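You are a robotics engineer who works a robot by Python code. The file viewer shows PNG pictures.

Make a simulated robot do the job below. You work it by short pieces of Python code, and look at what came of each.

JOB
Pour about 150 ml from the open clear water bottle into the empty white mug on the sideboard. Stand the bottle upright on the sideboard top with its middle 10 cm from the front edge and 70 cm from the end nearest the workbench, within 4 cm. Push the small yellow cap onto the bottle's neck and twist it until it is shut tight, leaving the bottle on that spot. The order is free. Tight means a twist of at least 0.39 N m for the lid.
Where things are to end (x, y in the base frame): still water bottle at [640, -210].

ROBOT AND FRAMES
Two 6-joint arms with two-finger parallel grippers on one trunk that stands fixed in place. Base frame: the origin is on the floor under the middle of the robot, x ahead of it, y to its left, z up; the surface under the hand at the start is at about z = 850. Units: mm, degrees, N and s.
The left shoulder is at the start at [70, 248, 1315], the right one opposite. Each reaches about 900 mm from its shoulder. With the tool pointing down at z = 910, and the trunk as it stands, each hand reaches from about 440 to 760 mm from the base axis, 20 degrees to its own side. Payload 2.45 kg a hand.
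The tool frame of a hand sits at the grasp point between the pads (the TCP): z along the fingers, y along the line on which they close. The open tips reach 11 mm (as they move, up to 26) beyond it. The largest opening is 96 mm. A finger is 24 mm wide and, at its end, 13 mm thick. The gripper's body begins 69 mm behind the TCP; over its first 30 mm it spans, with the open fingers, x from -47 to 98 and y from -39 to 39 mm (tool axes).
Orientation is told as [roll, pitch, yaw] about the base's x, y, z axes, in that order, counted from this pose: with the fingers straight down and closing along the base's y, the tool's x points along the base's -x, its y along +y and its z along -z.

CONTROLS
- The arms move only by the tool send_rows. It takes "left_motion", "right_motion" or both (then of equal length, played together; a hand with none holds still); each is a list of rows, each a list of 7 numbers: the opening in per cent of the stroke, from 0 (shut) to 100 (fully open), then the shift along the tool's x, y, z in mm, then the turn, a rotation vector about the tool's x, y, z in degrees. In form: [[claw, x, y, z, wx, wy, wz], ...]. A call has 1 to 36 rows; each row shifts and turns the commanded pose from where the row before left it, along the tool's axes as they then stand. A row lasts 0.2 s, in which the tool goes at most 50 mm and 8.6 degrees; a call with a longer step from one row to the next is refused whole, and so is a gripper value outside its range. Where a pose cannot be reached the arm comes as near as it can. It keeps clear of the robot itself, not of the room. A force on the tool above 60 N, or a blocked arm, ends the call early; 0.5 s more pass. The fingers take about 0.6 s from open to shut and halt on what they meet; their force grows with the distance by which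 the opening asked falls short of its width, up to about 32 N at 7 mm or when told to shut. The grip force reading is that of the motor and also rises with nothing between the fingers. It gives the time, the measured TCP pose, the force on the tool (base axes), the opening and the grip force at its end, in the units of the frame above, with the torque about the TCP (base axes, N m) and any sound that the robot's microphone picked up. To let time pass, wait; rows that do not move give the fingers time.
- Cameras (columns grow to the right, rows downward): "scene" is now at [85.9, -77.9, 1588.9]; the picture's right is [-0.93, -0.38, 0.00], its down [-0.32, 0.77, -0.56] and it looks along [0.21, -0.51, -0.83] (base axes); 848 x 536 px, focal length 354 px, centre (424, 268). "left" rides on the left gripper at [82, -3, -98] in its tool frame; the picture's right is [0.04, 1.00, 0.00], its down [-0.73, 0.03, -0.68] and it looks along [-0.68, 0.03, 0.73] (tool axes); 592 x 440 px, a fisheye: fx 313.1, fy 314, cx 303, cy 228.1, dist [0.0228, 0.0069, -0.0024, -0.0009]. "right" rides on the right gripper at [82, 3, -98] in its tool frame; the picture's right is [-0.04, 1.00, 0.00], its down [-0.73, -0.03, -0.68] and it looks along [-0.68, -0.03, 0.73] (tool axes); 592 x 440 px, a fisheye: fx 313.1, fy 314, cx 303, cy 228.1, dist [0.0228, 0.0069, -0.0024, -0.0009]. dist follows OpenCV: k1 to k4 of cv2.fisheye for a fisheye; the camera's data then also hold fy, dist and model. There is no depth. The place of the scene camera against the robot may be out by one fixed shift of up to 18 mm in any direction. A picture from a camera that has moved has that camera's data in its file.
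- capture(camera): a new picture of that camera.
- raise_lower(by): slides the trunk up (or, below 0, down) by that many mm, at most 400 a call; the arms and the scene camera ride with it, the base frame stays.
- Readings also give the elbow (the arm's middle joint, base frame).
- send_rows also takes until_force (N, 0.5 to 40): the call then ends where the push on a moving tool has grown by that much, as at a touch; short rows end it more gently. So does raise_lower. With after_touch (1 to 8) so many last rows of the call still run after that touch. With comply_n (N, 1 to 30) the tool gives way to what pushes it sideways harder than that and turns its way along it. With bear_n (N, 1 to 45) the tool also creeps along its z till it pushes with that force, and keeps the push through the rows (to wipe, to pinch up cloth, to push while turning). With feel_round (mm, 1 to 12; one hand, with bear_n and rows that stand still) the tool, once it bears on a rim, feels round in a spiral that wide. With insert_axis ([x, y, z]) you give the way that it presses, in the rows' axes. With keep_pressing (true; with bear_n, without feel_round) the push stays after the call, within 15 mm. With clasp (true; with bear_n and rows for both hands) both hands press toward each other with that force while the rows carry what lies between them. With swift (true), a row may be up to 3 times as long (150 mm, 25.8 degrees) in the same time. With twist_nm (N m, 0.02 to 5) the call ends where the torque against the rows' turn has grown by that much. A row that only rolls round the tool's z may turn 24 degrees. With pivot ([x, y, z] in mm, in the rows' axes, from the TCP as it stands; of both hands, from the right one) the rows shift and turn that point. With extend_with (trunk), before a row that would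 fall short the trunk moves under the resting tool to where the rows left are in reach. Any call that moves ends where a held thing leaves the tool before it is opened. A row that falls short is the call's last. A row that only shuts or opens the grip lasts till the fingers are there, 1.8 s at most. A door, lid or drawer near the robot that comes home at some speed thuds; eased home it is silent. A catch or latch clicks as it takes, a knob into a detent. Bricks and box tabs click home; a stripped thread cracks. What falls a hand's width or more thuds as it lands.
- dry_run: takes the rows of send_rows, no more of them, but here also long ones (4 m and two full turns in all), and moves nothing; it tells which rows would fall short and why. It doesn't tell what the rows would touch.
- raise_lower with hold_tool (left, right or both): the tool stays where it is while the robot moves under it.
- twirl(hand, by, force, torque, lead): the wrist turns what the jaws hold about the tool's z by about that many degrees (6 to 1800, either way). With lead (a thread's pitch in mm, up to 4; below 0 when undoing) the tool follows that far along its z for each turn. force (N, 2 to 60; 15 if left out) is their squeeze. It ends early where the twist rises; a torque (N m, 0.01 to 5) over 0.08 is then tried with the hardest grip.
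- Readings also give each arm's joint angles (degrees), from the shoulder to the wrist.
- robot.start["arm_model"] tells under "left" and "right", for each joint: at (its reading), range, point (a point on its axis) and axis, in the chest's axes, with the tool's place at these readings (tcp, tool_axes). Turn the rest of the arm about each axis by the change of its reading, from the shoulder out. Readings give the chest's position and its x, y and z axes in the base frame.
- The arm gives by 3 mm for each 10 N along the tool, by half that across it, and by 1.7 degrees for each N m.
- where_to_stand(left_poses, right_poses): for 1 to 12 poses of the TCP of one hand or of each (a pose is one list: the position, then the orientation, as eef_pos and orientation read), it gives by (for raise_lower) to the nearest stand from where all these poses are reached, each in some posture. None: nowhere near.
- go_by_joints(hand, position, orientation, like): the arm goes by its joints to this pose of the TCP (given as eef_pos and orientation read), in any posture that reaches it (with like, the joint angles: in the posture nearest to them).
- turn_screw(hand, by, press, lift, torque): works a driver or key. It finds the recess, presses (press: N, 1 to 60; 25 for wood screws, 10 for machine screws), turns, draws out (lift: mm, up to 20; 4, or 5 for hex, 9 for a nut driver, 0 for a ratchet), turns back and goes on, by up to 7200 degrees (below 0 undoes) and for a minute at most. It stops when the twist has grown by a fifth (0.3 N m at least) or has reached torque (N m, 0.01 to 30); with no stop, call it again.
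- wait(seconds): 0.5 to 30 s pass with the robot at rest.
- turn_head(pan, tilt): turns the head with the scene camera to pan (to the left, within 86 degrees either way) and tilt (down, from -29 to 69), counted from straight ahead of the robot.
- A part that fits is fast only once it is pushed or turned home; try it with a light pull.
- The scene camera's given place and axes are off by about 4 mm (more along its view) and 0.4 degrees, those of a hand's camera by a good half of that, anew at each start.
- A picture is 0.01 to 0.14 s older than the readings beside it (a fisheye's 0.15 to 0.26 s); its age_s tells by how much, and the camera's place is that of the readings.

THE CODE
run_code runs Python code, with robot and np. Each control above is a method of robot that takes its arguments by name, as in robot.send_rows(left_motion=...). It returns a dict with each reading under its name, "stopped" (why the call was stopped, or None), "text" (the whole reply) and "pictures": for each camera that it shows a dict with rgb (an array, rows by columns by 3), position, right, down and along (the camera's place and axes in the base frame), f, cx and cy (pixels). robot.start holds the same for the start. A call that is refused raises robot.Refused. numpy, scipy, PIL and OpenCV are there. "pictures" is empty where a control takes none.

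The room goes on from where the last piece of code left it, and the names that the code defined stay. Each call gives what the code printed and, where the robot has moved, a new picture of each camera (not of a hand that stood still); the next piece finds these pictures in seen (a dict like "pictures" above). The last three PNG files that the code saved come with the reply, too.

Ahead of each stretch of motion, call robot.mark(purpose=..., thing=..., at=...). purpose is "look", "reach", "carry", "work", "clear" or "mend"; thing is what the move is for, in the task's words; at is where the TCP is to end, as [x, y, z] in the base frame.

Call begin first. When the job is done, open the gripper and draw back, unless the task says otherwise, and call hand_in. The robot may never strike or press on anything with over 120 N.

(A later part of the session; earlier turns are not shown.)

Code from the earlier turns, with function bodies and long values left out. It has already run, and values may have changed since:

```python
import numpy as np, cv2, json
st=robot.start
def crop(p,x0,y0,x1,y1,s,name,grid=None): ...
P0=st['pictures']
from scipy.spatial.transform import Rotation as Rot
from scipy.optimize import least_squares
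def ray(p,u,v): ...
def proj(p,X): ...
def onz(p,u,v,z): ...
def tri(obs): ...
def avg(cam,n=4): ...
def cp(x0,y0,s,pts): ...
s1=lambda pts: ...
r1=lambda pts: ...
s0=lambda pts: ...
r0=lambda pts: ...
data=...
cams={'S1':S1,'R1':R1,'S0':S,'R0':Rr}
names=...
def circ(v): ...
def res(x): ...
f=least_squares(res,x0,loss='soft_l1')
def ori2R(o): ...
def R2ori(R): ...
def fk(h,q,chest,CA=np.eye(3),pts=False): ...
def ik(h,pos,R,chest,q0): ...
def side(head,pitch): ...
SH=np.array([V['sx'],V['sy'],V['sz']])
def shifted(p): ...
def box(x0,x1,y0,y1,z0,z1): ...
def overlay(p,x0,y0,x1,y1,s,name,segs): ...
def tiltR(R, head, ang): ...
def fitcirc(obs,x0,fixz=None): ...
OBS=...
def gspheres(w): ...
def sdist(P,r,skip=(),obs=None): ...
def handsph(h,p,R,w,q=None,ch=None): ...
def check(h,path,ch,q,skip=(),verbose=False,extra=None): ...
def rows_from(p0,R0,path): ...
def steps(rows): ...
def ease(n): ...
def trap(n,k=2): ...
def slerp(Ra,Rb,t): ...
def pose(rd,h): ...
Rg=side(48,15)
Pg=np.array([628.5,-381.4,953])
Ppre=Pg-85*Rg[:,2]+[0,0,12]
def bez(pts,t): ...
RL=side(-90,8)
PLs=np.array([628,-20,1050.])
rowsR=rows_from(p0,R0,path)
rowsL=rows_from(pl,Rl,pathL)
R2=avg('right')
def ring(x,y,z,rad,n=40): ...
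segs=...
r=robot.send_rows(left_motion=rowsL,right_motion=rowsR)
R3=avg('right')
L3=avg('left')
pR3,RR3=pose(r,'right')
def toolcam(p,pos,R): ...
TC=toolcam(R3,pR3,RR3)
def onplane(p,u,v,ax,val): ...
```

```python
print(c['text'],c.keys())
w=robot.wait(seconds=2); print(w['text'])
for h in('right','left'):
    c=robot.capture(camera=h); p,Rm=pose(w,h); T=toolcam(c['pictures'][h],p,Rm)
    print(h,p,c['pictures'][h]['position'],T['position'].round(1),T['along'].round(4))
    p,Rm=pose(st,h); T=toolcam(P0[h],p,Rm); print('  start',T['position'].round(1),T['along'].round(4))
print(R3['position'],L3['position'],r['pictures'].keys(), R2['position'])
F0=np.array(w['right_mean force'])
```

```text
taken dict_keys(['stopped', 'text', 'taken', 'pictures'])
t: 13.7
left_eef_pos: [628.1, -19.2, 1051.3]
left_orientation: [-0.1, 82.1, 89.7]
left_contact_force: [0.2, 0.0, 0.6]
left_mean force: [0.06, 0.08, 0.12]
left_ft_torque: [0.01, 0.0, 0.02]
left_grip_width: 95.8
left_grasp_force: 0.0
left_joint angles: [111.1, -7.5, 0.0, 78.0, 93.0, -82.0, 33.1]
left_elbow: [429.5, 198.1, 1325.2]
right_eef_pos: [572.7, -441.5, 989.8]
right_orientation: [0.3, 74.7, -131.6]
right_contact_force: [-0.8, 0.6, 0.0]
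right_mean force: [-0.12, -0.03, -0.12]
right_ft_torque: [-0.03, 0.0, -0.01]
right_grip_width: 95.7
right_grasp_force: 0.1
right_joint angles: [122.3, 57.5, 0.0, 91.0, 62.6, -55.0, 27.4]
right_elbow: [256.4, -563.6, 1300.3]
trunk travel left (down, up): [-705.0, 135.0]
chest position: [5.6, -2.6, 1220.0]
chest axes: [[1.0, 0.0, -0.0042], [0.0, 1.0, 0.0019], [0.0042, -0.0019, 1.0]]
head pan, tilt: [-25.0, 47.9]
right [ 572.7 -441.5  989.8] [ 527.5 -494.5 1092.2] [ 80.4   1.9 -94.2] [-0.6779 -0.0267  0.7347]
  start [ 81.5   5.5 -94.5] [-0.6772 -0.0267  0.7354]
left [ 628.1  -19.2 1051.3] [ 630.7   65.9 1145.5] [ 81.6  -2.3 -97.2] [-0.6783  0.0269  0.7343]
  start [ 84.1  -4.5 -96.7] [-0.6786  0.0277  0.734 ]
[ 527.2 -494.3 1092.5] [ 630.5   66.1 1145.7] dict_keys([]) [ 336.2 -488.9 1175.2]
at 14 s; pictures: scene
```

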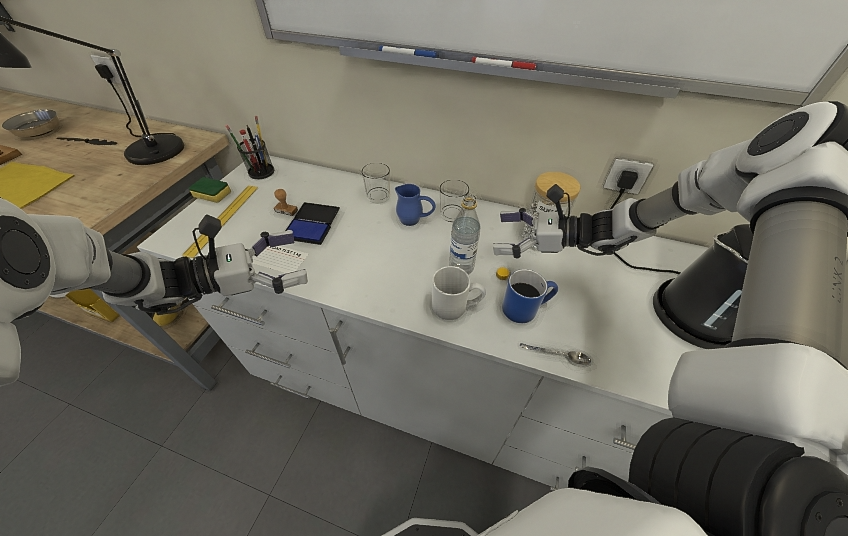

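```python
CAMT={'right':np.array([82,3,-98.]),'left':np.array([82,-3,-98.])}
def nomcam(p,rd,h):
    pos,Rm=pose(rd,h); q=dict(p); q['position']=pos+Rm@CAMT[h]; return q
R3n=nomcam(R3,r,'right'); L3n=nomcam(L3,r,'left')
ra=lambda pts:cp(230,0,8,pts); rb=lambda pts:cp(230,130,8,pts); lc=lambda pts:cp(265,0,8,pts); rB=lambda pts:cp(100,0,3,pts); lC=lambda pts:cp(200,0,4,pts); s2=lambda pts:cp(415,160,6,pts); r2=lambda pts:cp(150,60,3,pts)
data2={k:list(v) for k,v in data.items()}
data2['water']+=[('R3',ra([(590,626),(400,655),(250,725),(152,870),(200,985),(330,1062),(560,1108),(800,1052),(920,965),(972,850),(900,720),(760,652)]))]
data2['lab1']+=[('R3',rb([(560,384),(400,366),(260,305),(720,366),(860,298)])),('L3',lc([(300,635),(180,622),(420,617)]))]
data2['lab0']+=[('R3',rb([(580,760),(420,728),(310,655),(740,728),(850,660)])),('L3',lc([(270,877),(160,855),(400,860)]))]
data2['bbase']+=[('R3',rb([(620,1052),(480,1018),(400,965),(760,1018),(835,958)])),('L3',lc([(280,1140),(170,1118),(390,1115)]))]
data2['ring']+=[('R3',ra([(470,92),(300,68),(650,70),(760,30)])),('L3',lc([(222,105),(412,110),(315,125)]))]
data2['top']+=[('L3',lc([(245,42),(398,45),(322,22)]))]
data2['captop']+=[('R3',rB([(577,1025),(696,1025),(636,967),(636,1084)])),('L3',lc([(497,853),(620,855),(558,821),(558,886)]))]
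data2['capbot']+=[('L3',lc([(555,930)]))]
data2['wrim']+=[('R3',rB([(165,398),(240,470),(50,635),(10,510),(170,580)])),('L3',lC([(572,432),(805,475),(650,400),(715,515)]))]
cams.update({'R3':R3n,'L3':L3n})
def res2(x):
    v=dict(zip(names,x));C=circ(v);out=[];n=len(names)
    off={'S0':x[:3],'S1':x[:3],'R0':x[n:n+3],'R1':x[n:n+3],'R3':x[n+3:n+6],'L3':x[n+6:n+9]}
    for k,l in data2.items():
        cx,cy,cz,cr=C[k]
        for cn,pts in l:
            p=dict(cams[cn]); p['position']=p['position']+off[cn]
            uv=proj(p,ring(cx,cy,cz,cr,181)); a=uv[:-1]; d=uv[1:]-a
            for u,vv in pts:
                t=np.clip(((np.array([u,vv])-a)*d).sum(1)/(d*d).sum(1),0,1); e=np.array([u,vv])-a-d*t[:,None]
                i=np.argmin((e*e).sum(1)); out.append((e[i,0]*d[i,1]-e[i,1]*d[i,0])/np.linalg.norm(d[i])/0.6)
    out+= list((x[:3]-SH)/3)+[(x[3]-851)/3]+list(x[n:n+3]/3)+list(x[n+3:n+6]/0.7)+list(x[n+6:]/3)
    return out
f2=least_squares(res2,np.r_[f.x,np.zeros(9)],loss='soft_l1')
V2=dict(zip(names,f2.x)); sd=np.sqrt(np.diag(np.linalg.inv(f2.jac.T@f2.jac)))
for n_,a,b in zip(names,f2.x,sd): print(n_,round(a,1),round(b,1),end=' | ')
print(np.std(f2.fun),f2.x[len(names):].round(1))
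# silhouette profile
def sil(p,uvs,cx,cy):
    out=[]
    for u,v in uvs:
        o,d=ray(p,u,v); t=((cx-o[0])*d[0]+(cy-o[1])*d[1])/(d[0]**2+d[1]**2); X=o+d*t
        out.append((round(X[2]-V2['zt'],1),round(np.hypot(X[0]-cx,X[1]-cy),1)))
    return out
pp=dict(R3n); pp['position']=pp['position']+f2.x[len(names)+3:len(names)+6]
print(sil(pp,ra([(228,85),(300,150),(302,210),(278,320),(240,450),(200,585),(165,720),(138,830),(128,920),(140,1020)])+rb([(162,100),(200,260),(240,450),(285,620),(320,760),(355,890)]),V2['ox'],V2['oy']))
print(sil(pp,ra([(806,50),(742,120),(750,200),(797,320),(845,440),(905,590),(960,730),(990,820),(1000,920),(992,1030)])+rb([(990,100),(968,260),(945,470),(920,620),(903,760),(872,900)]),V2['ox'],V2['oy']))
```

```text
sx -15.3 1.9 | sy -6.8 1.6 | sz 3.3 2.1 | zt 851.7 1.1 | wx 529.6 1.1 | wy -298.0 1.1 | wz 945.5 0.7 | wr 37.9 0.3 | wbr 37.3 0.8 | bx 451.7 1.3 | by -435.7 1.0 | bz 951.4 1.6 | br 37.4 0.4 | cx 556.6 1.1 | cy -461.2 0.9 | cz 863.7 0.0 | cr 14.9 0.2 | ox 622.6 1.1 | oy -383.7 0.9 | zring 1050.5 0.6 | rring 16.5 0.4 | ztop 1062.2 0.8 | rtop 14.1 0.5 | zw 989.6 0.6 | rw 28.9 0.2 | rb 31.7 0.6 | zl0 915.8 1.1 | zl1 963.6 0.9 | rl 33.4 0.7 | 1.1408826328517612 [-5.6 -2.2  1.4  0.6  0.4 -0.1 -6.3 -8.7 -3.9]
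[(np.float64(195.2), np.float64(16.3)), (np.float64(190.4), np.float64(12.7)), (np.float64(186.5), np.float64(13.0)), (np.float64(179.6), np.float64(15.1)), (np.float64(171.2), np.float64(18.5)), (np.float64(162.2), np.float64(22.2)), (np.float64(152.8), np.float64(25.9)), (np.float64(144.9), np.float64(29.0)), (np.float64(137.8), np.float64(30.9)), (np.float64(128.9), np.float64(31.6)), (np.float64(117.2), np.float64(31.9)), (np.float64(99.6), np.float64(31.7)), (np.float64(75.7), np.float64(31.9)), (np.float64(49.8), np.float64(31.4)), (np.float64(24.7), np.float64(31.2)), (np.float64(-3.0), np.float64(30.8))]
[(np.float64(195.3), np.float64(16.5)), (np.float64(190.7), np.float64(12.8)), (np.float64(185.6), np.float64(13.3)), (np.float64(177.7), np.float64(16.1)), (np.float64(169.6), np.float64(19.2)), (np.float64(159.1), np.float64(23.4)), (np.float64(148.9), np.float64(27.5)), (np.float64(142.0), np.float64(30.0)), (np.float64(133.7), np.float64(31.4)), (np.float64(123.5), np.float64(31.6)), (np.float64(112.7), np.float64(32.3)), (np.float64(94.9), np.float64(32.0)), (np.float64(67.7), np.float64(32.2)), (np.float64(44.2), np.float64(31.5)), (np.float64(18.9), np.float64(31.6)), (np.float64(-12.3), np.float64(30.1))]
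at 14 s; pictures: none, as the robot has not moved
```

```python
def short(r,hs=('right',)):
    s='t %.1f stopped %s'%(r['t'],r['stopped'])
    for h in hs:
        s+='\n %s pos %s ori %s F %s T %s w %s g %s q %s'%(h,r[h+'_eef_pos'],r[h+'_orientation'],r[h+'_contact_force'],r[h+'_ft_torque'],r[h+'_grip_width'],r[h+'_grasp_force'],r[h+'_joint angles'])
        if h+'_mean force' in r: s+=' meanF %s'%r[h+'_mean force']
    for k in r:
        if 'sound' in k: s+='\n %s %s'%(k,r[k])
    print(s)
Pg=np.array([622.5,-383.8,953.]); Rg=side(48.3,15.2)
p0,R0=pose(w,'right')
path=[(bez([p0,Pg-35*Rg[:,2],Pg],t),slerp(R0,Rg,t),96) for t in ease(7)]
rows=rows_from(p0,R0,path)
rows+=[[c/96*100,0,0,0,0,0,0] for c in (76,66,59.5,59.5)]
robot.mark(purpose="reach",thing="clear water bottle",at=Pg.tolist())
r=robot.send_rows(right_motion=rows); short(r)
```

```text
t 17.2 stopped None
 right pos [621.5, -383.3, 952.7] ori [-1.0, 75.0, -132.9] F [-0.7, -0.5, -0.7] T [-0.02, -0.02, 0.02] w 60.9 g 6.8 q [110.0, 41.7, 0.0, 86.6, 82.4, -62.9, 20.4] meanF [0.37, -0.21, 0.01]
at 17 s; pictures: scene, right
```

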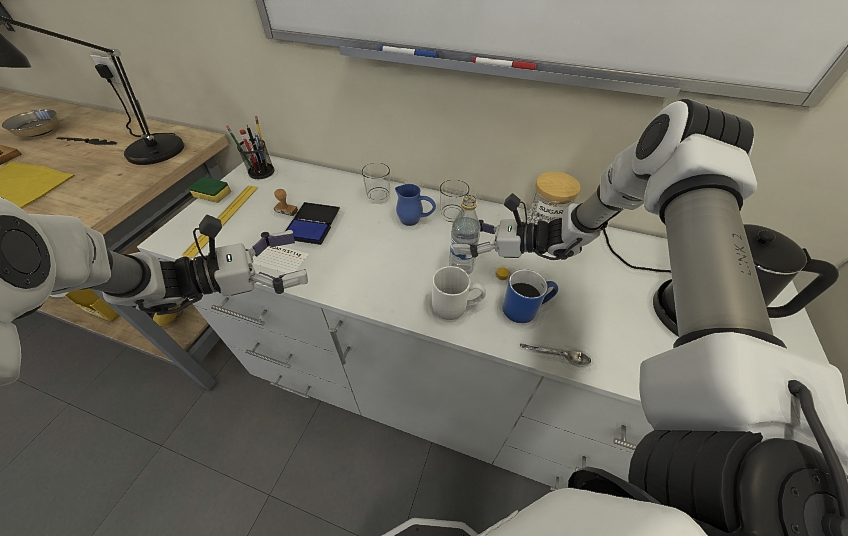

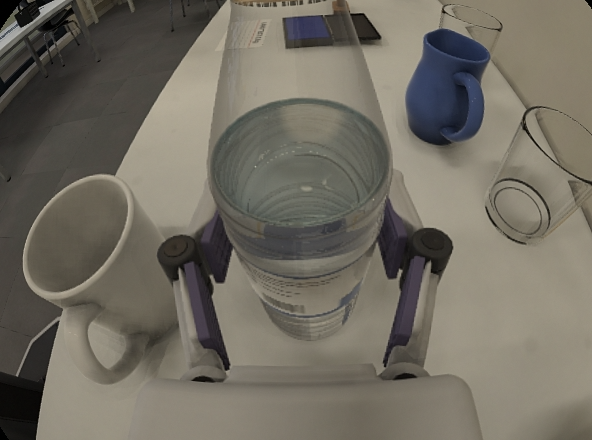

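```python
R4=nomcam(avg('right'),r,'right'); S4=avg('scene'); L4=avg('left'); rg=r
crop(R4,0,150,220,400,5,'a.png',20)
crop(R4,190,0,420,350,4,'b.png',20)
crop(L4,265,0,425,190,6,'c.png',10)
```

```text
at 17 s; pictures: a.png, b.png, c.png
```

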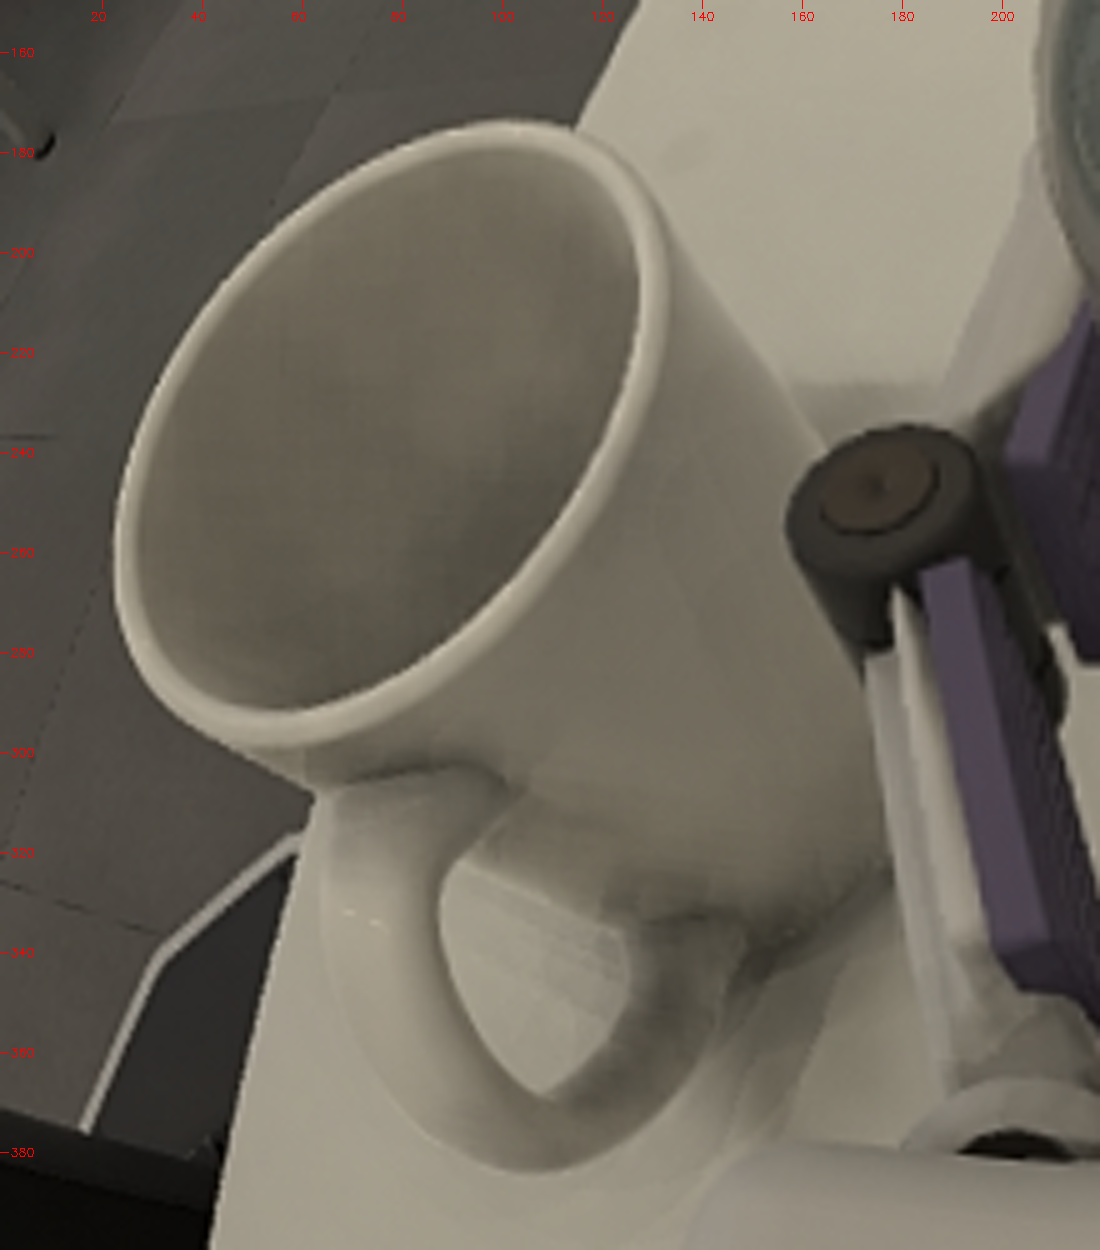

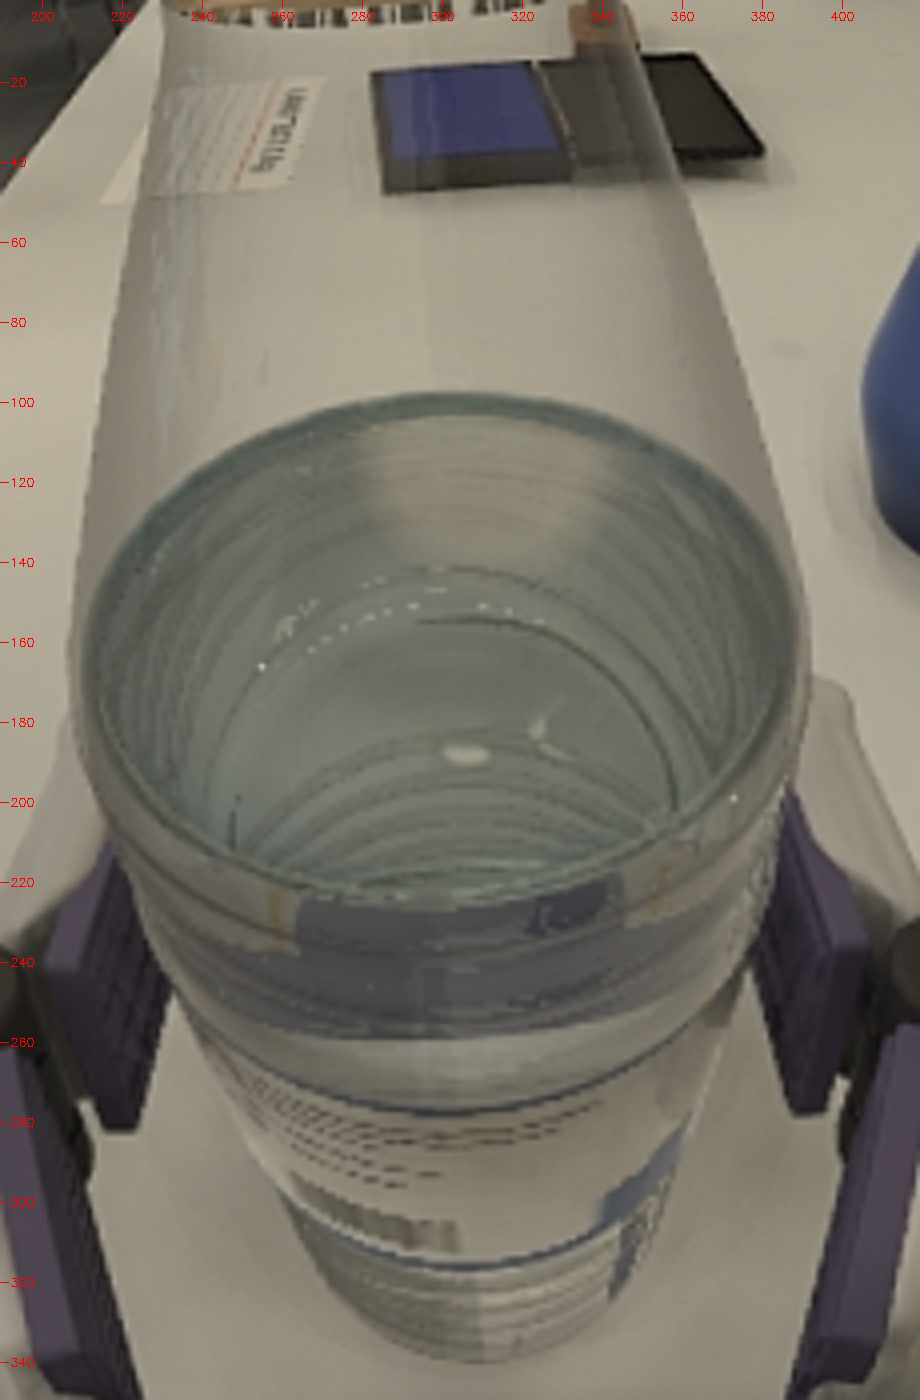

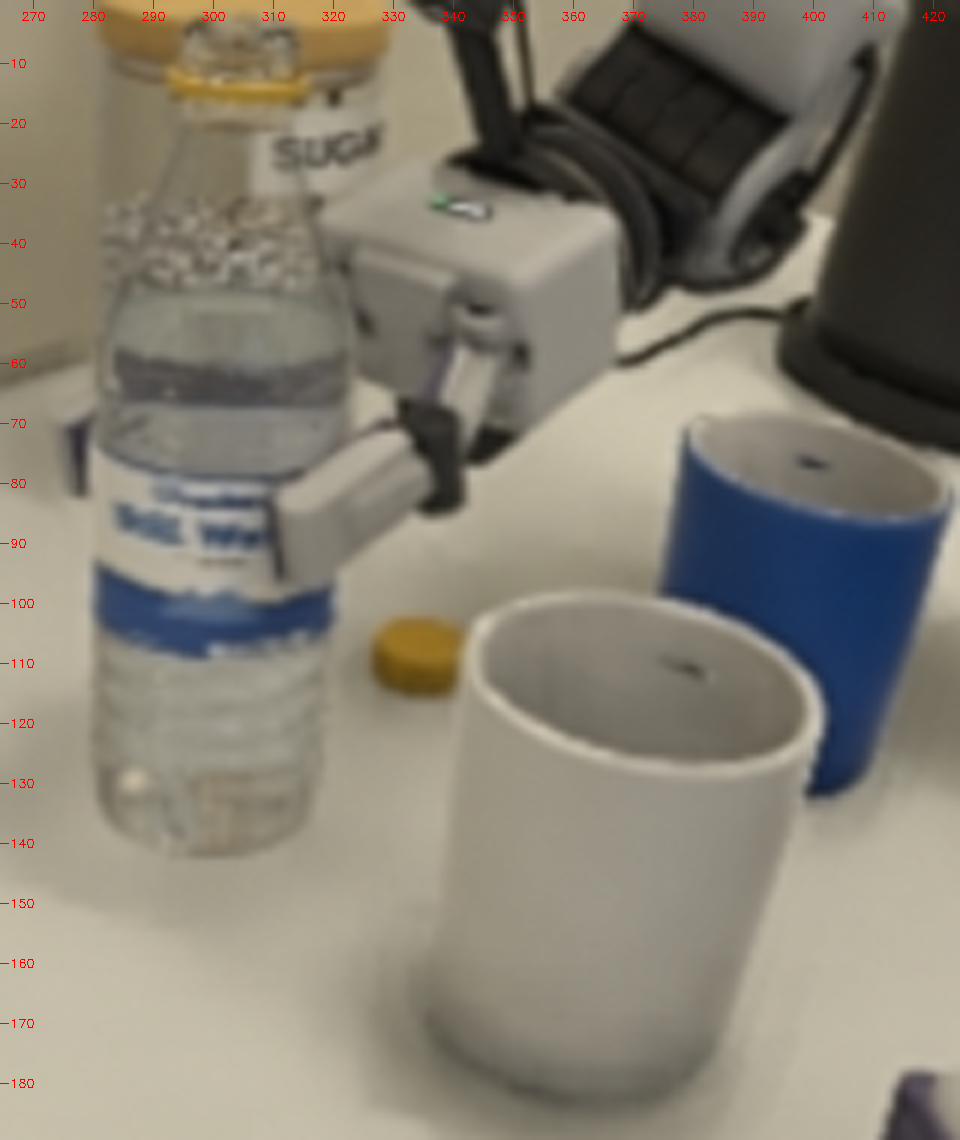

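```python
def cres(p,C,pts,axis=None):
    if axis is None: P=np.array(ring(*C,181))
    else: P=C
    uv=proj(p,P); a=uv[:-1]; d=uv[1:]-a; out=[]
    for u,vv in pts:
        t=np.clip(((np.array([u,vv])-a)*d).sum(1)/(d*d).sum(1),0,1); e=np.array([u,vv])-a-d*t[:,None]
        i=np.argmin((e*e).sum(1)); out.append((e[i,0]*d[i,1]-e[i,1]*d[i,0])/np.linalg.norm(d[i]))
    return out
a4=lambda pts:cp(0,150,5,pts); b4=lambda pts:cp(190,0,4,pts)
mug4=a4([(510,133),(400,155),(240,275),(150,420),(126,560),(165,675),(280,725),(420,678),(560,545),(640,390),(652,260),(610,170)])
mug3=rB([(165,398),(240,470),(50,635),(10,510),(170,580)])
s=least_squares(lambda x:cres(R4,x,mug4)+cres(R3n,x,mug3)+[(x[2]-945.5)/2],[530,-298,945,38]); print('mug',s.x.round(1),np.round(s.fun,1)); MUG=s.x
w4=b4([(460,392),(300,420),(160,520),(86,660),(130,785),(250,870),(420,905),(600,865),(740,770),(796,650),(740,510),(600,415)])
l14=b4([(440,1112),(300,1085),(210,1025),(580,1085),(680,1020)]); l04=b4([(460,1268),(350,1243),(290,1200),(580,1237),(650,1180)]); ba4=b4([(480,1362),(400,1345),(345,1305),(560,1340),(620,1290)])
g=lambda k:[p for c,p in data2[k] if c=='R3'][0]
def e(x):
    ox,oy,zw,rw,z1,z0,rl,rb_,zt,dx,dy=x
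    o=[]
    for p,a,b,c,d,sx,sy in((R4,w4,l14,l04,ba4,0,0),(R3n,g('water'),g('lab1'),g('lab0'),g('bbase'),dx,dy)):
        o+=cres(p,(ox+sx,oy+sy,zw,rw),a)+cres(p,(ox+sx,oy+sy,z1,rl),b)+cres(p,(ox+sx,oy+sy,z0,rl),c)+cres(p,(ox+sx,oy+sy,zt+4,rb_),d)
    return o+[dx/0.7,dy/0.7,(zt-851)/2,(rl-31.3)/0.3]
s=least_squares(e,[622,-384,989,29,963,915,32,31,851,0,0]); print(s.x.round(1),np.std(s.fun)); B=s.x
pg,RGm=pose(rg,'right'); print('bottle axis in tool',RGm.T@(np.array([B[0],B[1],pg[2]])-pg))
B0=V2['zt']
print(sil(R4,b4([(163,20),(143,150),(118,300),(92,480),(68,660),(85,770),(160,960),(240,1120),(310,1260)]),B[0],B[1]))
print(sil(R4,b4([(628,20),(675,150),(728,320),(780,500),(812,670),(795,780),(750,960),(700,1100),(650,1230)]),B[0],B[1]))
```

```text
mug [ 530.4 -300.9  946.    36.9] [ 0.3 -0.2 -0.2 -0.5 -0.   0.1  0.1 -0.3 -0.6 -0.6  0.1  0.2 -2.8  1.6
 -1.6  2.9  1.6  0.2]
[ 6.214e+02 -3.826e+02  9.878e+02  2.880e+01  9.589e+02  9.101e+02
  3.130e+01  3.080e+01  8.477e+02  1.500e+00 -2.000e-01] 0.9738373021564892
bottle axis in tool [ 0.10422434 -0.51967905  0.39810082]
[(np.float64(184.7), np.float64(12.5)), (np.float64(177.2), np.float64(15.0)), (np.float64(168.2), np.float64(18.4)), (np.float64(156.5), np.float64(23.0)), (np.float64(143.9), np.float64(28.7)), (np.float64(133.5), np.float64(30.7)), (np.float64(105.8), np.float64(31.6)), (np.float64(66.8), np.float64(31.4)), (np.float64(8.0), np.float64(31.5))]
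[(np.float64(182.7), np.float64(13.3)), (np.float64(174.9), np.float64(16.3)), (np.float64(164.1), np.float64(20.4)), (np.float64(151.6), np.float64(25.5)), (np.float64(138.2), np.float64(30.3)), (np.float64(125.9), np.float64(31.2)), (np.float64(97.6), np.float64(31.9)), (np.float64(62.0), np.float64(31.3)), (np.float64(6.7), np.float64(30.2))]
at 17 s; pictures: none, as the robot has not moved
```

```python
HP=np.array([0,2,6,128,135,141,146,158,170,179,186,210.]); RO=np.array([24,28,31,31.4,30.7,30,28.5,23.2,18.5,15,12.7,12.6])
def rin(h): return np.interp(h,HP,RO)-np.interp(h,[0,180,190,210],[0.6,0.6,1.8,1.8])
hh=np.arange(1.25,210,0.5); rr_=rin(hh)
def vol_plane(th,lev):  # water below plane h*cos - s*sin = lev (s toward the low side)
    c,s=np.cos(np.radians(th)),max(np.sin(np.radians(th)),1e-6)
    d=np.clip((hh*c-lev)/s/rr_,-1,1); return (rr_**2*(np.arccos(d)-d*np.sqrt(1-d*d))).sum()*0.5/1000
def vmax(th,head=0): return vol_plane(th,210*np.cos(np.radians(th))-10.8*np.sin(np.radians(th))+head)
V0=vol_plane(0,138); print('V0',V0,'full',vol_plane(0,210))
for th in range(50,92,2): print(th,[round(V0-vmax(th,h)) for h in (0,2,4,6)])
```

```text
V0 400.41419956104477 full 481.25294517647484
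50 [-76, -77, -78, -79]
52 [-76, -77, -78, -79]
54 [-75, -76, -78, -79]
56 [-74, -76, -77, -78]
58 [-73, -75, -77, -78]
60 [-71, -74, -76, -78]
62 [-68, -72, -75, -77]
64 [-64, -69, -73, -76]
66 [-59, -64, -70, -74]
68 [-52, -59, -65, -70]
70 [-43, -51, -58, -65]
72 [-33, -42, -50, -58]
74 [-19, -29, -40, -49]
76 [0, -13, -25, -36]
78 [25, 9, -6, -19]
80 [59, 40, 22, 5]
82 [99, 79, 59, 39]
84 [142, 121, 100, 79]
86 [187, 165, 144, 123]
88 [231, 210, 189, 167]
90 [273, 254, 233, 212]
at 17 s; pictures: none, as the robot has not moved
```

```python
OBS.update({'wmug':(530,-300,40,948),'whandle':(504,-354,17,938),'bmug':(453,-435.5,40,953),'bhandle':(437,-494,17,942),'sugar':(617,-617,54,1035),'cap':(556.6,-461.2,16,866)})
UB=RGm.T@np.array([0,0,1.])   # bottle axis in the tool frame
HL=107.0
PHI=142.; dirp=np.array([np.cos(np.radians(PHI)),np.sin(np.radians(PHI)),0]); axp=np.cross([0,0,1],dirp)
PSI=30.
def Rp(th,psi=PSI): return Rot.from_rotvec(axp*np.radians(th)).as_matrix()@Rot.from_euler('z',psi,degrees=True).as_matrix()@RGm
def lipoff(th):
    t=np.radians(th); return HL*(np.sin(t)*dirp+np.cos(t)*np.array([0,0,1]))+10.8*(np.cos(t)*dirp-np.sin(t)*np.array([0,0,1]))
def Pp(th):
    lip=np.array([530,-300,0])-11*dirp+[0,0,np.interp(th,[50,65,76,86],[1015,984,970,965])]
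    return lip-lipoff(th)
def bottle_pts(p,R):
    u=R@UB; a=np.cross(u,[0.3,0.5,0.1]); a/=np.linalg.norm(a); b=np.cross(u,a); P=[]
    for h in list(np.arange(0,211,10))+[195]:
        rad=17 if h==195 else np.interp(h,HP,RO)
        for t in np.linspace(0,2*np.pi,24,endpoint=False): P.append(p+u*(h-103)+rad*(np.cos(t)*a+np.sin(t)*b))
    return np.array(P)
def checkb(path):
    best={}
    for i,(p,R,w_) in enumerate(path):
        P=bottle_pts(p,R)
        for k,d in sdist(P,np.zeros(len(P)),('bottle','neck')).items():
            if d<best.get(k,(1e9,))[0]: best[k]=(round(d),i)
    print('bottle',{k:v for k,v in best.items() if v[0]<70})
GW=55.5
ths=[0,0,1,4,9,15,21,27,33,39,45,50.5,55.5,60,63.5,66.5,69,70.8,72]
zs=[957,966,975,981,984,985,985,984,983,981]
path=[]
for i,th in enumerate(ths):
    k=min(th/60,1); k=k*k*(3-2*k)
    xy=pg[:2]*(1-k)+Pp(max(th,60))[:2]*k
    z=zs[i] if i<len(zs) else np.interp(th,[39,60,72],[981,968,Pp(72)[2]])
    path.append((np.r_[xy,z],Rp(th,PSI*min(th/55,1)),GW))
ch=np.array(rg['chest position'])
qs=check('right',path,ch,np.array(rg['right_joint angles']),skip=('bottle','neck'),verbose=True); checkb(path[2:])
print(steps(rows_from(pg,RGm,path)))
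p2=[(Pp(t),Rp(t),GW) for t in (72,76,80,84,88)]
check('right',p2,ch,qs[-1],skip=('bottle','neck'),verbose=True); checkb(p2)
```

```text
0 [ 622. -383.  957.] [110.  41.   0.  86.  82. -63.  21.] 0.0
1 [ 622. -383.  966.] [112.  42.   0.  87.  81. -62.  22.] 0.0
2 [ 621. -383.  975.] [113.  43.   0.  88.  80. -61.  22.] 0.0
3 [ 621. -383.  981.] [114.  43.   0.  87.  79. -61.  20.] 0.0
4 [ 621. -382.  984.] [114.  43.   0.  87.  77. -62.  16.] 0.0
5 [ 621. -381.  985.] [114.  42.   0.  86.  75. -62.  11.] 0.0
6 [ 620. -379.  985.] [114.  42.   0.  85.  73. -61.   6.] 0.0
7 [ 619. -376.  984.] [115.  42.   0.  85.  71. -60.   1.] 0.0
8 [ 618. -374.  983.] [116.  42.   0.  86.  69. -59.  -4.] 0.0
9 [ 618. -372.  981.] [117.  41.   0.  86.  67. -56.  -9.] 0.0
10 [ 617. -370.  977.] [117.  41.   0.  87.  66. -53. -15.] 0.0
11 [ 616. -368.  974.] [118.  40.   0.  88.  66. -50. -20.] 0.0
12 [ 616. -367.  971.] [119.  40.   0.  90.  66. -47. -25.] 0.0
13 [ 616. -367.  968.] [119.  40.   0.  91.  70. -45. -33.] 0.0
14 [ 618. -369.  963.] [119.  40.   0.  92.  73. -44. -39.] 0.0
15 [ 619. -370.  959.] [118.  40.   0.  93.  76. -44. -44.] 0.0
16 [ 620. -371.  956.] [118.  40.   0.  93.  79. -44. -49.] 0.0
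17 [ 621. -371.  954.] [118.  40.   0.  93.  80. -43. -52.] 0.0
18 [ 621. -371.  952.] [118.  40.   0.  94.  82. -43. -54.] 0.0
ik err 0.0 {'wmug': (36, 0), 'whandle': (51, 11), 'bmug': (30, 0), 'bhandle': (29, 0), 'sugar': (30, 7), 'cap': (68, 0), 'table': (55, 18)}
bottle {'wmug': (10, 16), 'whandle': (44, 16), 'cap': (57, 0), 'table': (19, 0)}
(array([4.3, 9. , 9. , 6. , 3.1, 1.9, 2.1, 2.6, 2.7, 3.2, 4.3, 3.7, 3.2,
       2.8, 5.2, 4.3, 3.5, 2.5, 1.6]), array([0. , 0. , 1.1, 3.4, 5.7, 6.8, 6.8, 6.8, 6.8, 6.8, 6.8, 6.3, 5.6,
       4.5, 3.5, 3. , 2.5, 1.8, 1.2]))
0 [ 621. -371.  952.] [118.  40.   0.  94.  82. -43. -54.] 0.0
1 [ 623. -372.  955.] [118.  40.   0.  95.  85. -43. -61.] 0.0
2 [ 623. -373.  960.] [119.  41.   0.  97.  89. -42. -68.] 0.0
3 [ 623. -373.  966.] [120.  41.   0.  98.  93. -42. -75.] 0.0
4 [ 623. -373.  972.] [121.  42.   0. 100.  96. -42. -83.] 0.0
ik err 0.0 {'wmug': (40, 4), 'whandle': (43, 4), 'bmug': (37, 1), 'bhandle': (62, 1), 'sugar': (65, 0), 'table': (55, 0)}
bottle {'wmug': (9, 1), 'whandle': (40, 3), 'table': (41, 0)}
at 17 s; pictures: none, as the robot has not moved
```

```python
def Pp(th):
    lip=np.array([530,-300,0])-11*dirp+[0,0,np.interp(th,[50,65,76,86],[1018,988,974,968])]
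    return lip-lipoff(th)
ths=[0,0,1,4,9,15,21,27,33,39,45,50.5,55.5,60,63.5,66.5,68.7,70]
path=[]
for i,th in enumerate(ths):
    k=min(th/60,1); k=k*k*(3-2*k)
    xy=pg[:2]*(1-k)+Pp(max(th,60))[:2]*k
    z=zs[i] if i<len(zs) else np.interp(th,[39,60,70],[981,970,Pp(70)[2]])
    path.append((np.r_[xy,z],Rp(th,PSI*min(th/55,1)),GW))
rows=[[GW/96*100,0,0,0,0,0,0]]*2+rows_from(pg,RGm,path)
print(robot.dry_run(right_motion=rows)['text'])
robot.mark(purpose="carry",thing="clear water bottle to the white mug",at=Pp(70).round().tolist())
r=robot.send_rows(right_motion=rows); short(r)
w=robot.wait(seconds=2.5); short(w)
def tilt(rd):
    p,Rm=pose(rd,'right'); u=Rm@UB; th=np.degrees(np.arccos(u[2])); d=np.r_[u[:2]/np.linalg.norm(u[:2]),0]
    return round(th,2),(p+HL*u+10.8*(u[2]*d-np.sin(np.radians(th))*np.array([0,0,1]))).round(1)
print(tilt(w)); W0=w['right_mean force'][2]
S5=avg('scene',2);L5=avg('left',2)
crop(S5,400,200,580,340,6,'a.png'); crop(L5,200,20,430,190,5,'b.png')
```

```text
every row is in reach
t 22.0 stopped None
 right pos [619.0, -369.8, 954.1] ori [59.9, 13.1, -51.8] F [0.1, 0.4, -3.6] T [0.06, 0.1, -0.01] w 59.9 g 20.5 q [118.8, 40.7, 0.0, 94.6, 80.0, -42.8, -52.1]
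t 24.5 stopped None
 right pos [618.9, -369.9, 954.1] ori [59.9, 13.1, -51.8] F [0.7, 0.1, -3.4] T [0.05, 0.08, 0.01] w 59.9 g 21.0 q [118.8, 40.7, 0.0, 94.6, 79.9, -42.8, -52.1] meanF [-0.09, -0.03, -4.1]
(np.float64(70.03), array([ 536.6, -305.9,  980.5]))
at 25 s; pictures: scene, right, a.png, b.png
```

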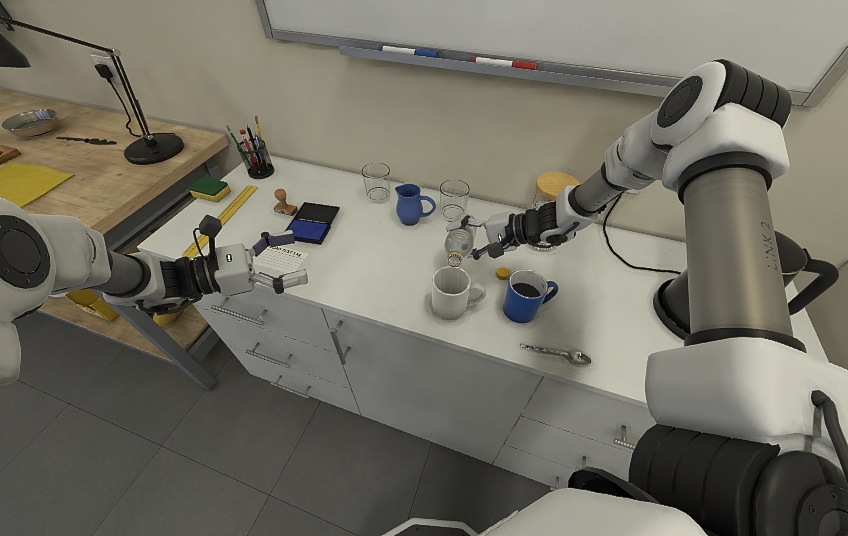

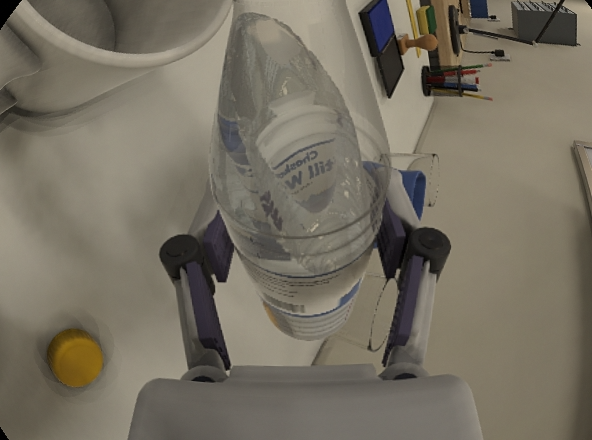

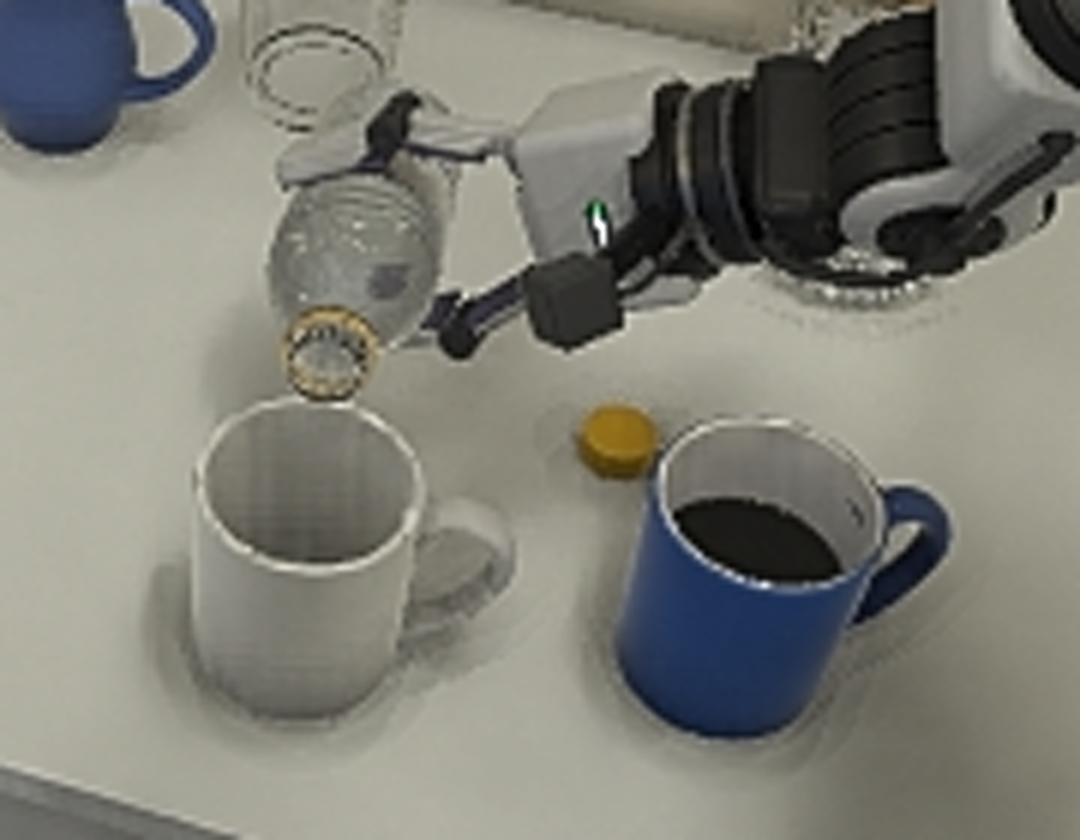

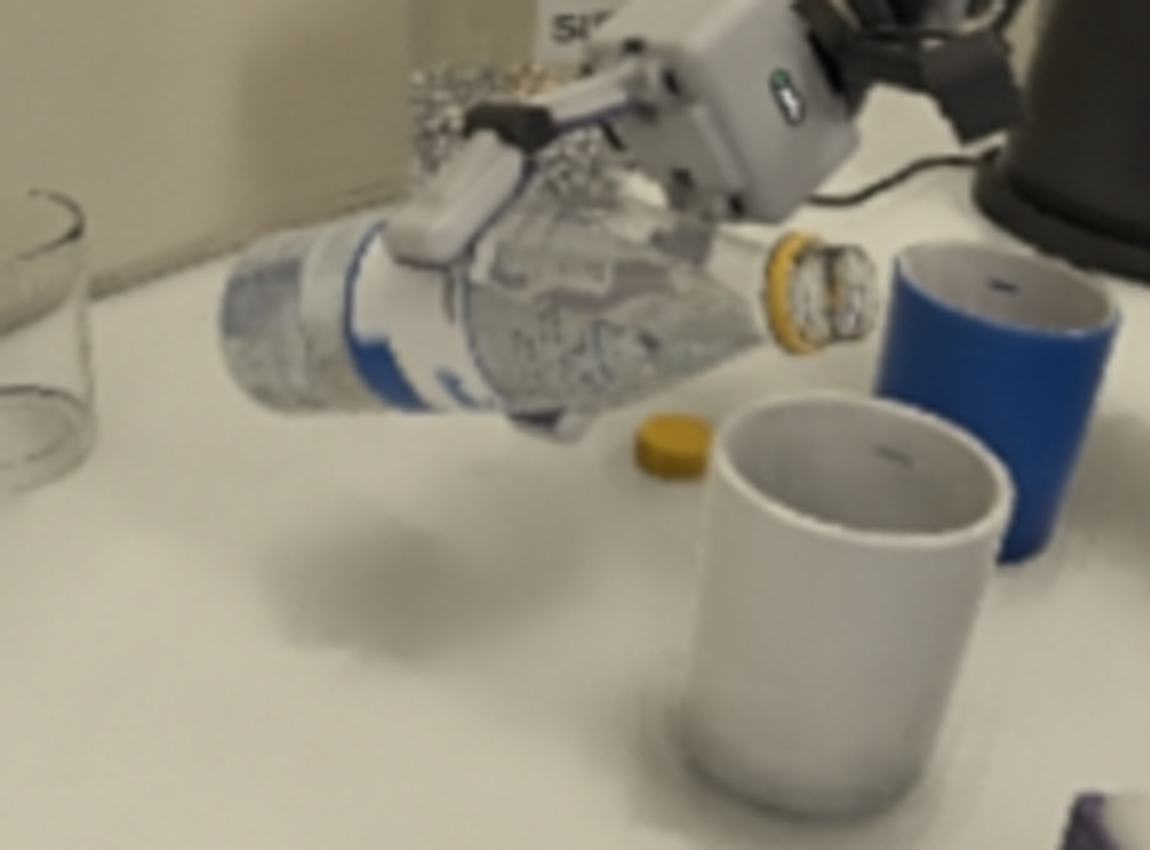

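```python
S5s=dict(S5); S5s['position']=S5['position']+f2.x[:3]
L5s=dict(L5); L5s['position']=L5['position']+[-5,-8,-3]
a5=lambda pts:cp(400,200,6,pts); b5=lambda pts:cp(200,20,5,pts)
m=tri([(S5s,*a5([(311,486)])[0]),(L5s,*b5([(863,468)])[0])]); mo=tri([(S5s,*a5([(328,363)])[0]),(L5s,*b5([(848,293)])[0])])
print(m,mo,mo[0]-m[0], (mo[0]-m[0])@dirp,(mo[0]-m[0])@axp)
```

```text
(array([ 528.7, -300. ,  943.4]), [1.0, 1.0]) (array([ 539.5, -308.8,  989.7]), [0.2, 0.2]) [10.8 -8.8 46.3] -13.92833712181836 0.2853506982220789
at 25 s; pictures: none, as the robot has not moved
```

```python
cur=(Pp(70),Rp(70))
def tiltrows(ths):
    global cur
    path=[(Pp(t),Rp(t),GW) for t in ths]; rows=rows_from(*cur,path); cur=path[-1][:2]; return rows
robot.mark(purpose="work",thing="pour water into the white mug",at=Pp(85).round().tolist())
r=robot.send_rows(right_motion=tiltrows([71.2,72.8,74.4,75.8,77,78,78.8,79.5,80.1,80.7,81.2,81.6,82])); short(r)
La=robot.capture(camera='left')['pictures']['left']
for i in range(2):
    w=robot.wait(seconds=1.2); print(w['t'],tilt(w),w['right_mean force'],round((w['right_mean force'][2]-W0)/9.81*1000))
L6=robot.capture(camera='left')['pictures']['left']; S6=robot.capture(camera='scene')['pictures']['scene']
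crop(La,200,20,430,190,4,'a.png'); crop(L6,200,20,430,190,4,'b.png'); crop(S6,400,200,580,340,6,'c.png')
```

```text
t 27.6 stopped None
 right pos [623.4, -372.6, 966.0] ori [62.8, 1.3, -51.4] F [-0.7, -0.1, -3.7] T [0.07, 0.08, 0.0] w 59.9 g 20.9 q [120.8, 41.7, 0.0, 98.7, 90.9, -41.4, -73.2]
28.9 (np.float64(82.17), array([ 538.5, -306.7,  969.8])) [0.09, 0.09, -3.63] 48
30.1 (np.float64(82.17), array([ 538.5, -306.8,  969.8])) [0.09, 0.03, -3.7] 41
at 30 s; pictures: scene, right, a.png, b.png, c.png
```

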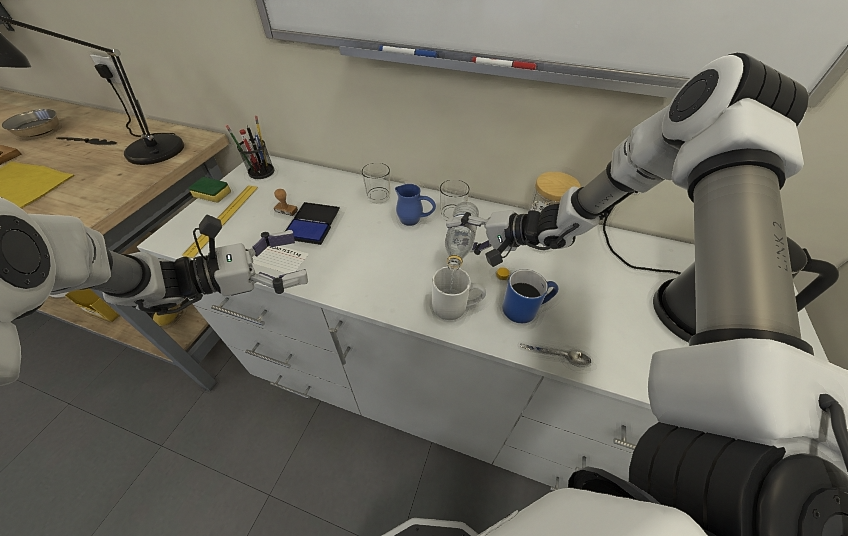

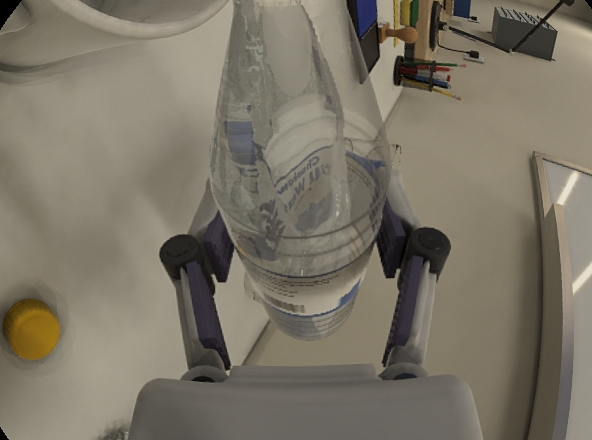

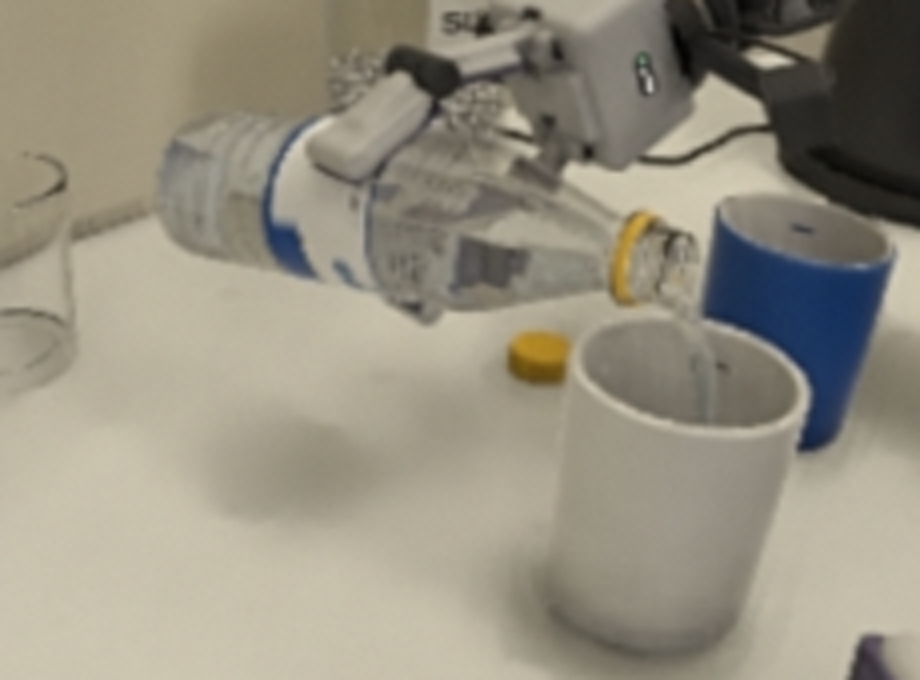

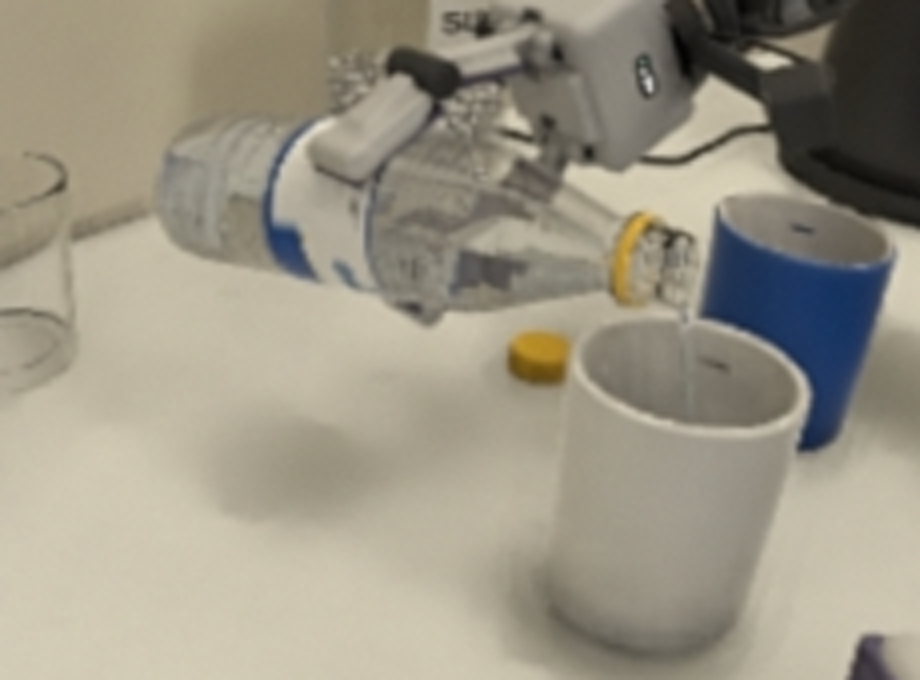

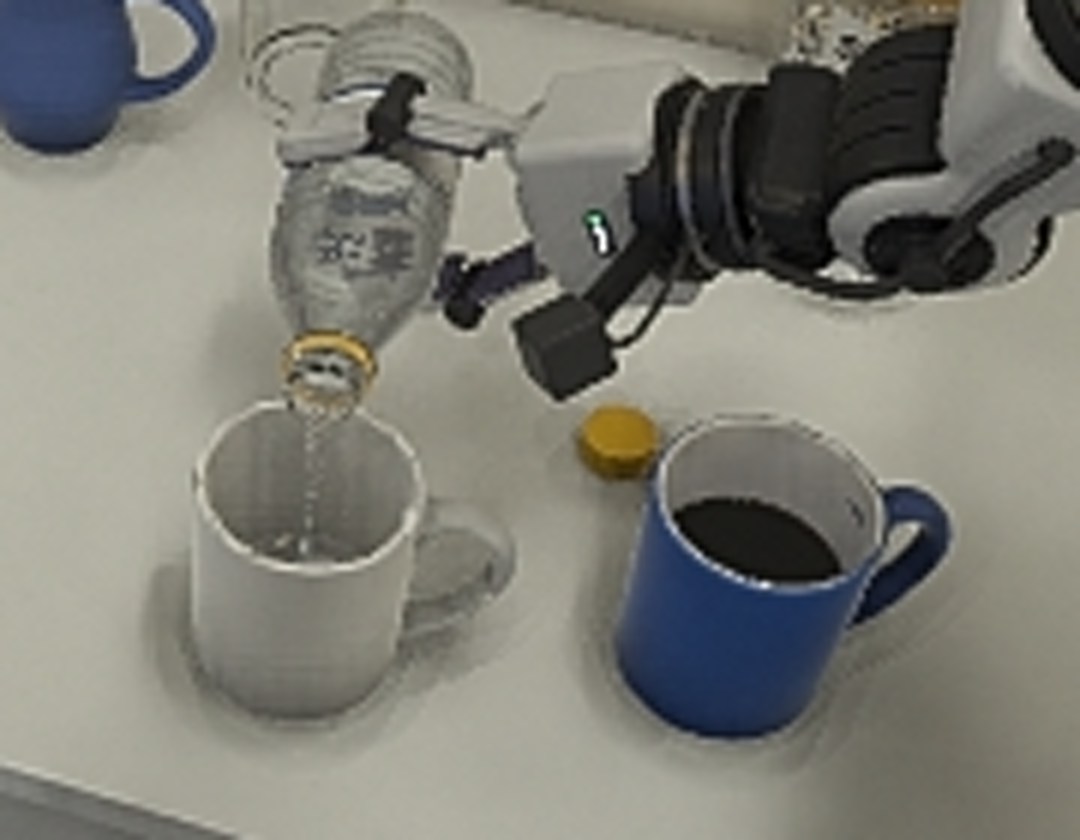

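```python
def weigh(s):
    w=robot.wait(seconds=s); m=round((w['right_mean force'][2]-W0)/9.81*1000); print(w['t'],tilt(w),w['right_mean force'],m); return w,m
w,m=weigh(1.5)
r=robot.send_rows(right_motion=tiltrows([82.5,83.1,83.7,84.2,84.6,85])); short(r)
for i in range(2): w,m=weigh(1.5)
L6=robot.capture(camera='left')['pictures']['left']; S6=robot.capture(camera='scene')['pictures']['scene']
crop(L6,200,20,430,190,4,'b.png'); crop(S6,400,200,580,340,6,'c.png')
```

```text
35.8 (np.float64(82.17), array([ 538.5, -306.8,  969.9])) [0.02, -0.06, -3.18] 94
t 37.5 stopped None
 right pos [622.5, -372.0, 969.1] ori [63.6, -1.8, -51.3] F [0.4, -0.4, -2.8] T [0.02, 0.08, 0.0] w 59.9 g 20.5 q [121.5, 42.1, 0.0, 100.0, 93.6, -41.2, -78.6]
39.1 (np.float64(85.38), array([ 537.6, -306.5,  967.2])) [0.13, 0.19, -3.23] 89
40.6 (np.float64(85.38), array([ 537.6, -306.5,  967.2])) [-0.09, -0.04, -2.88] 124
at 41 s; pictures: scene, right, b.png, c.png
```

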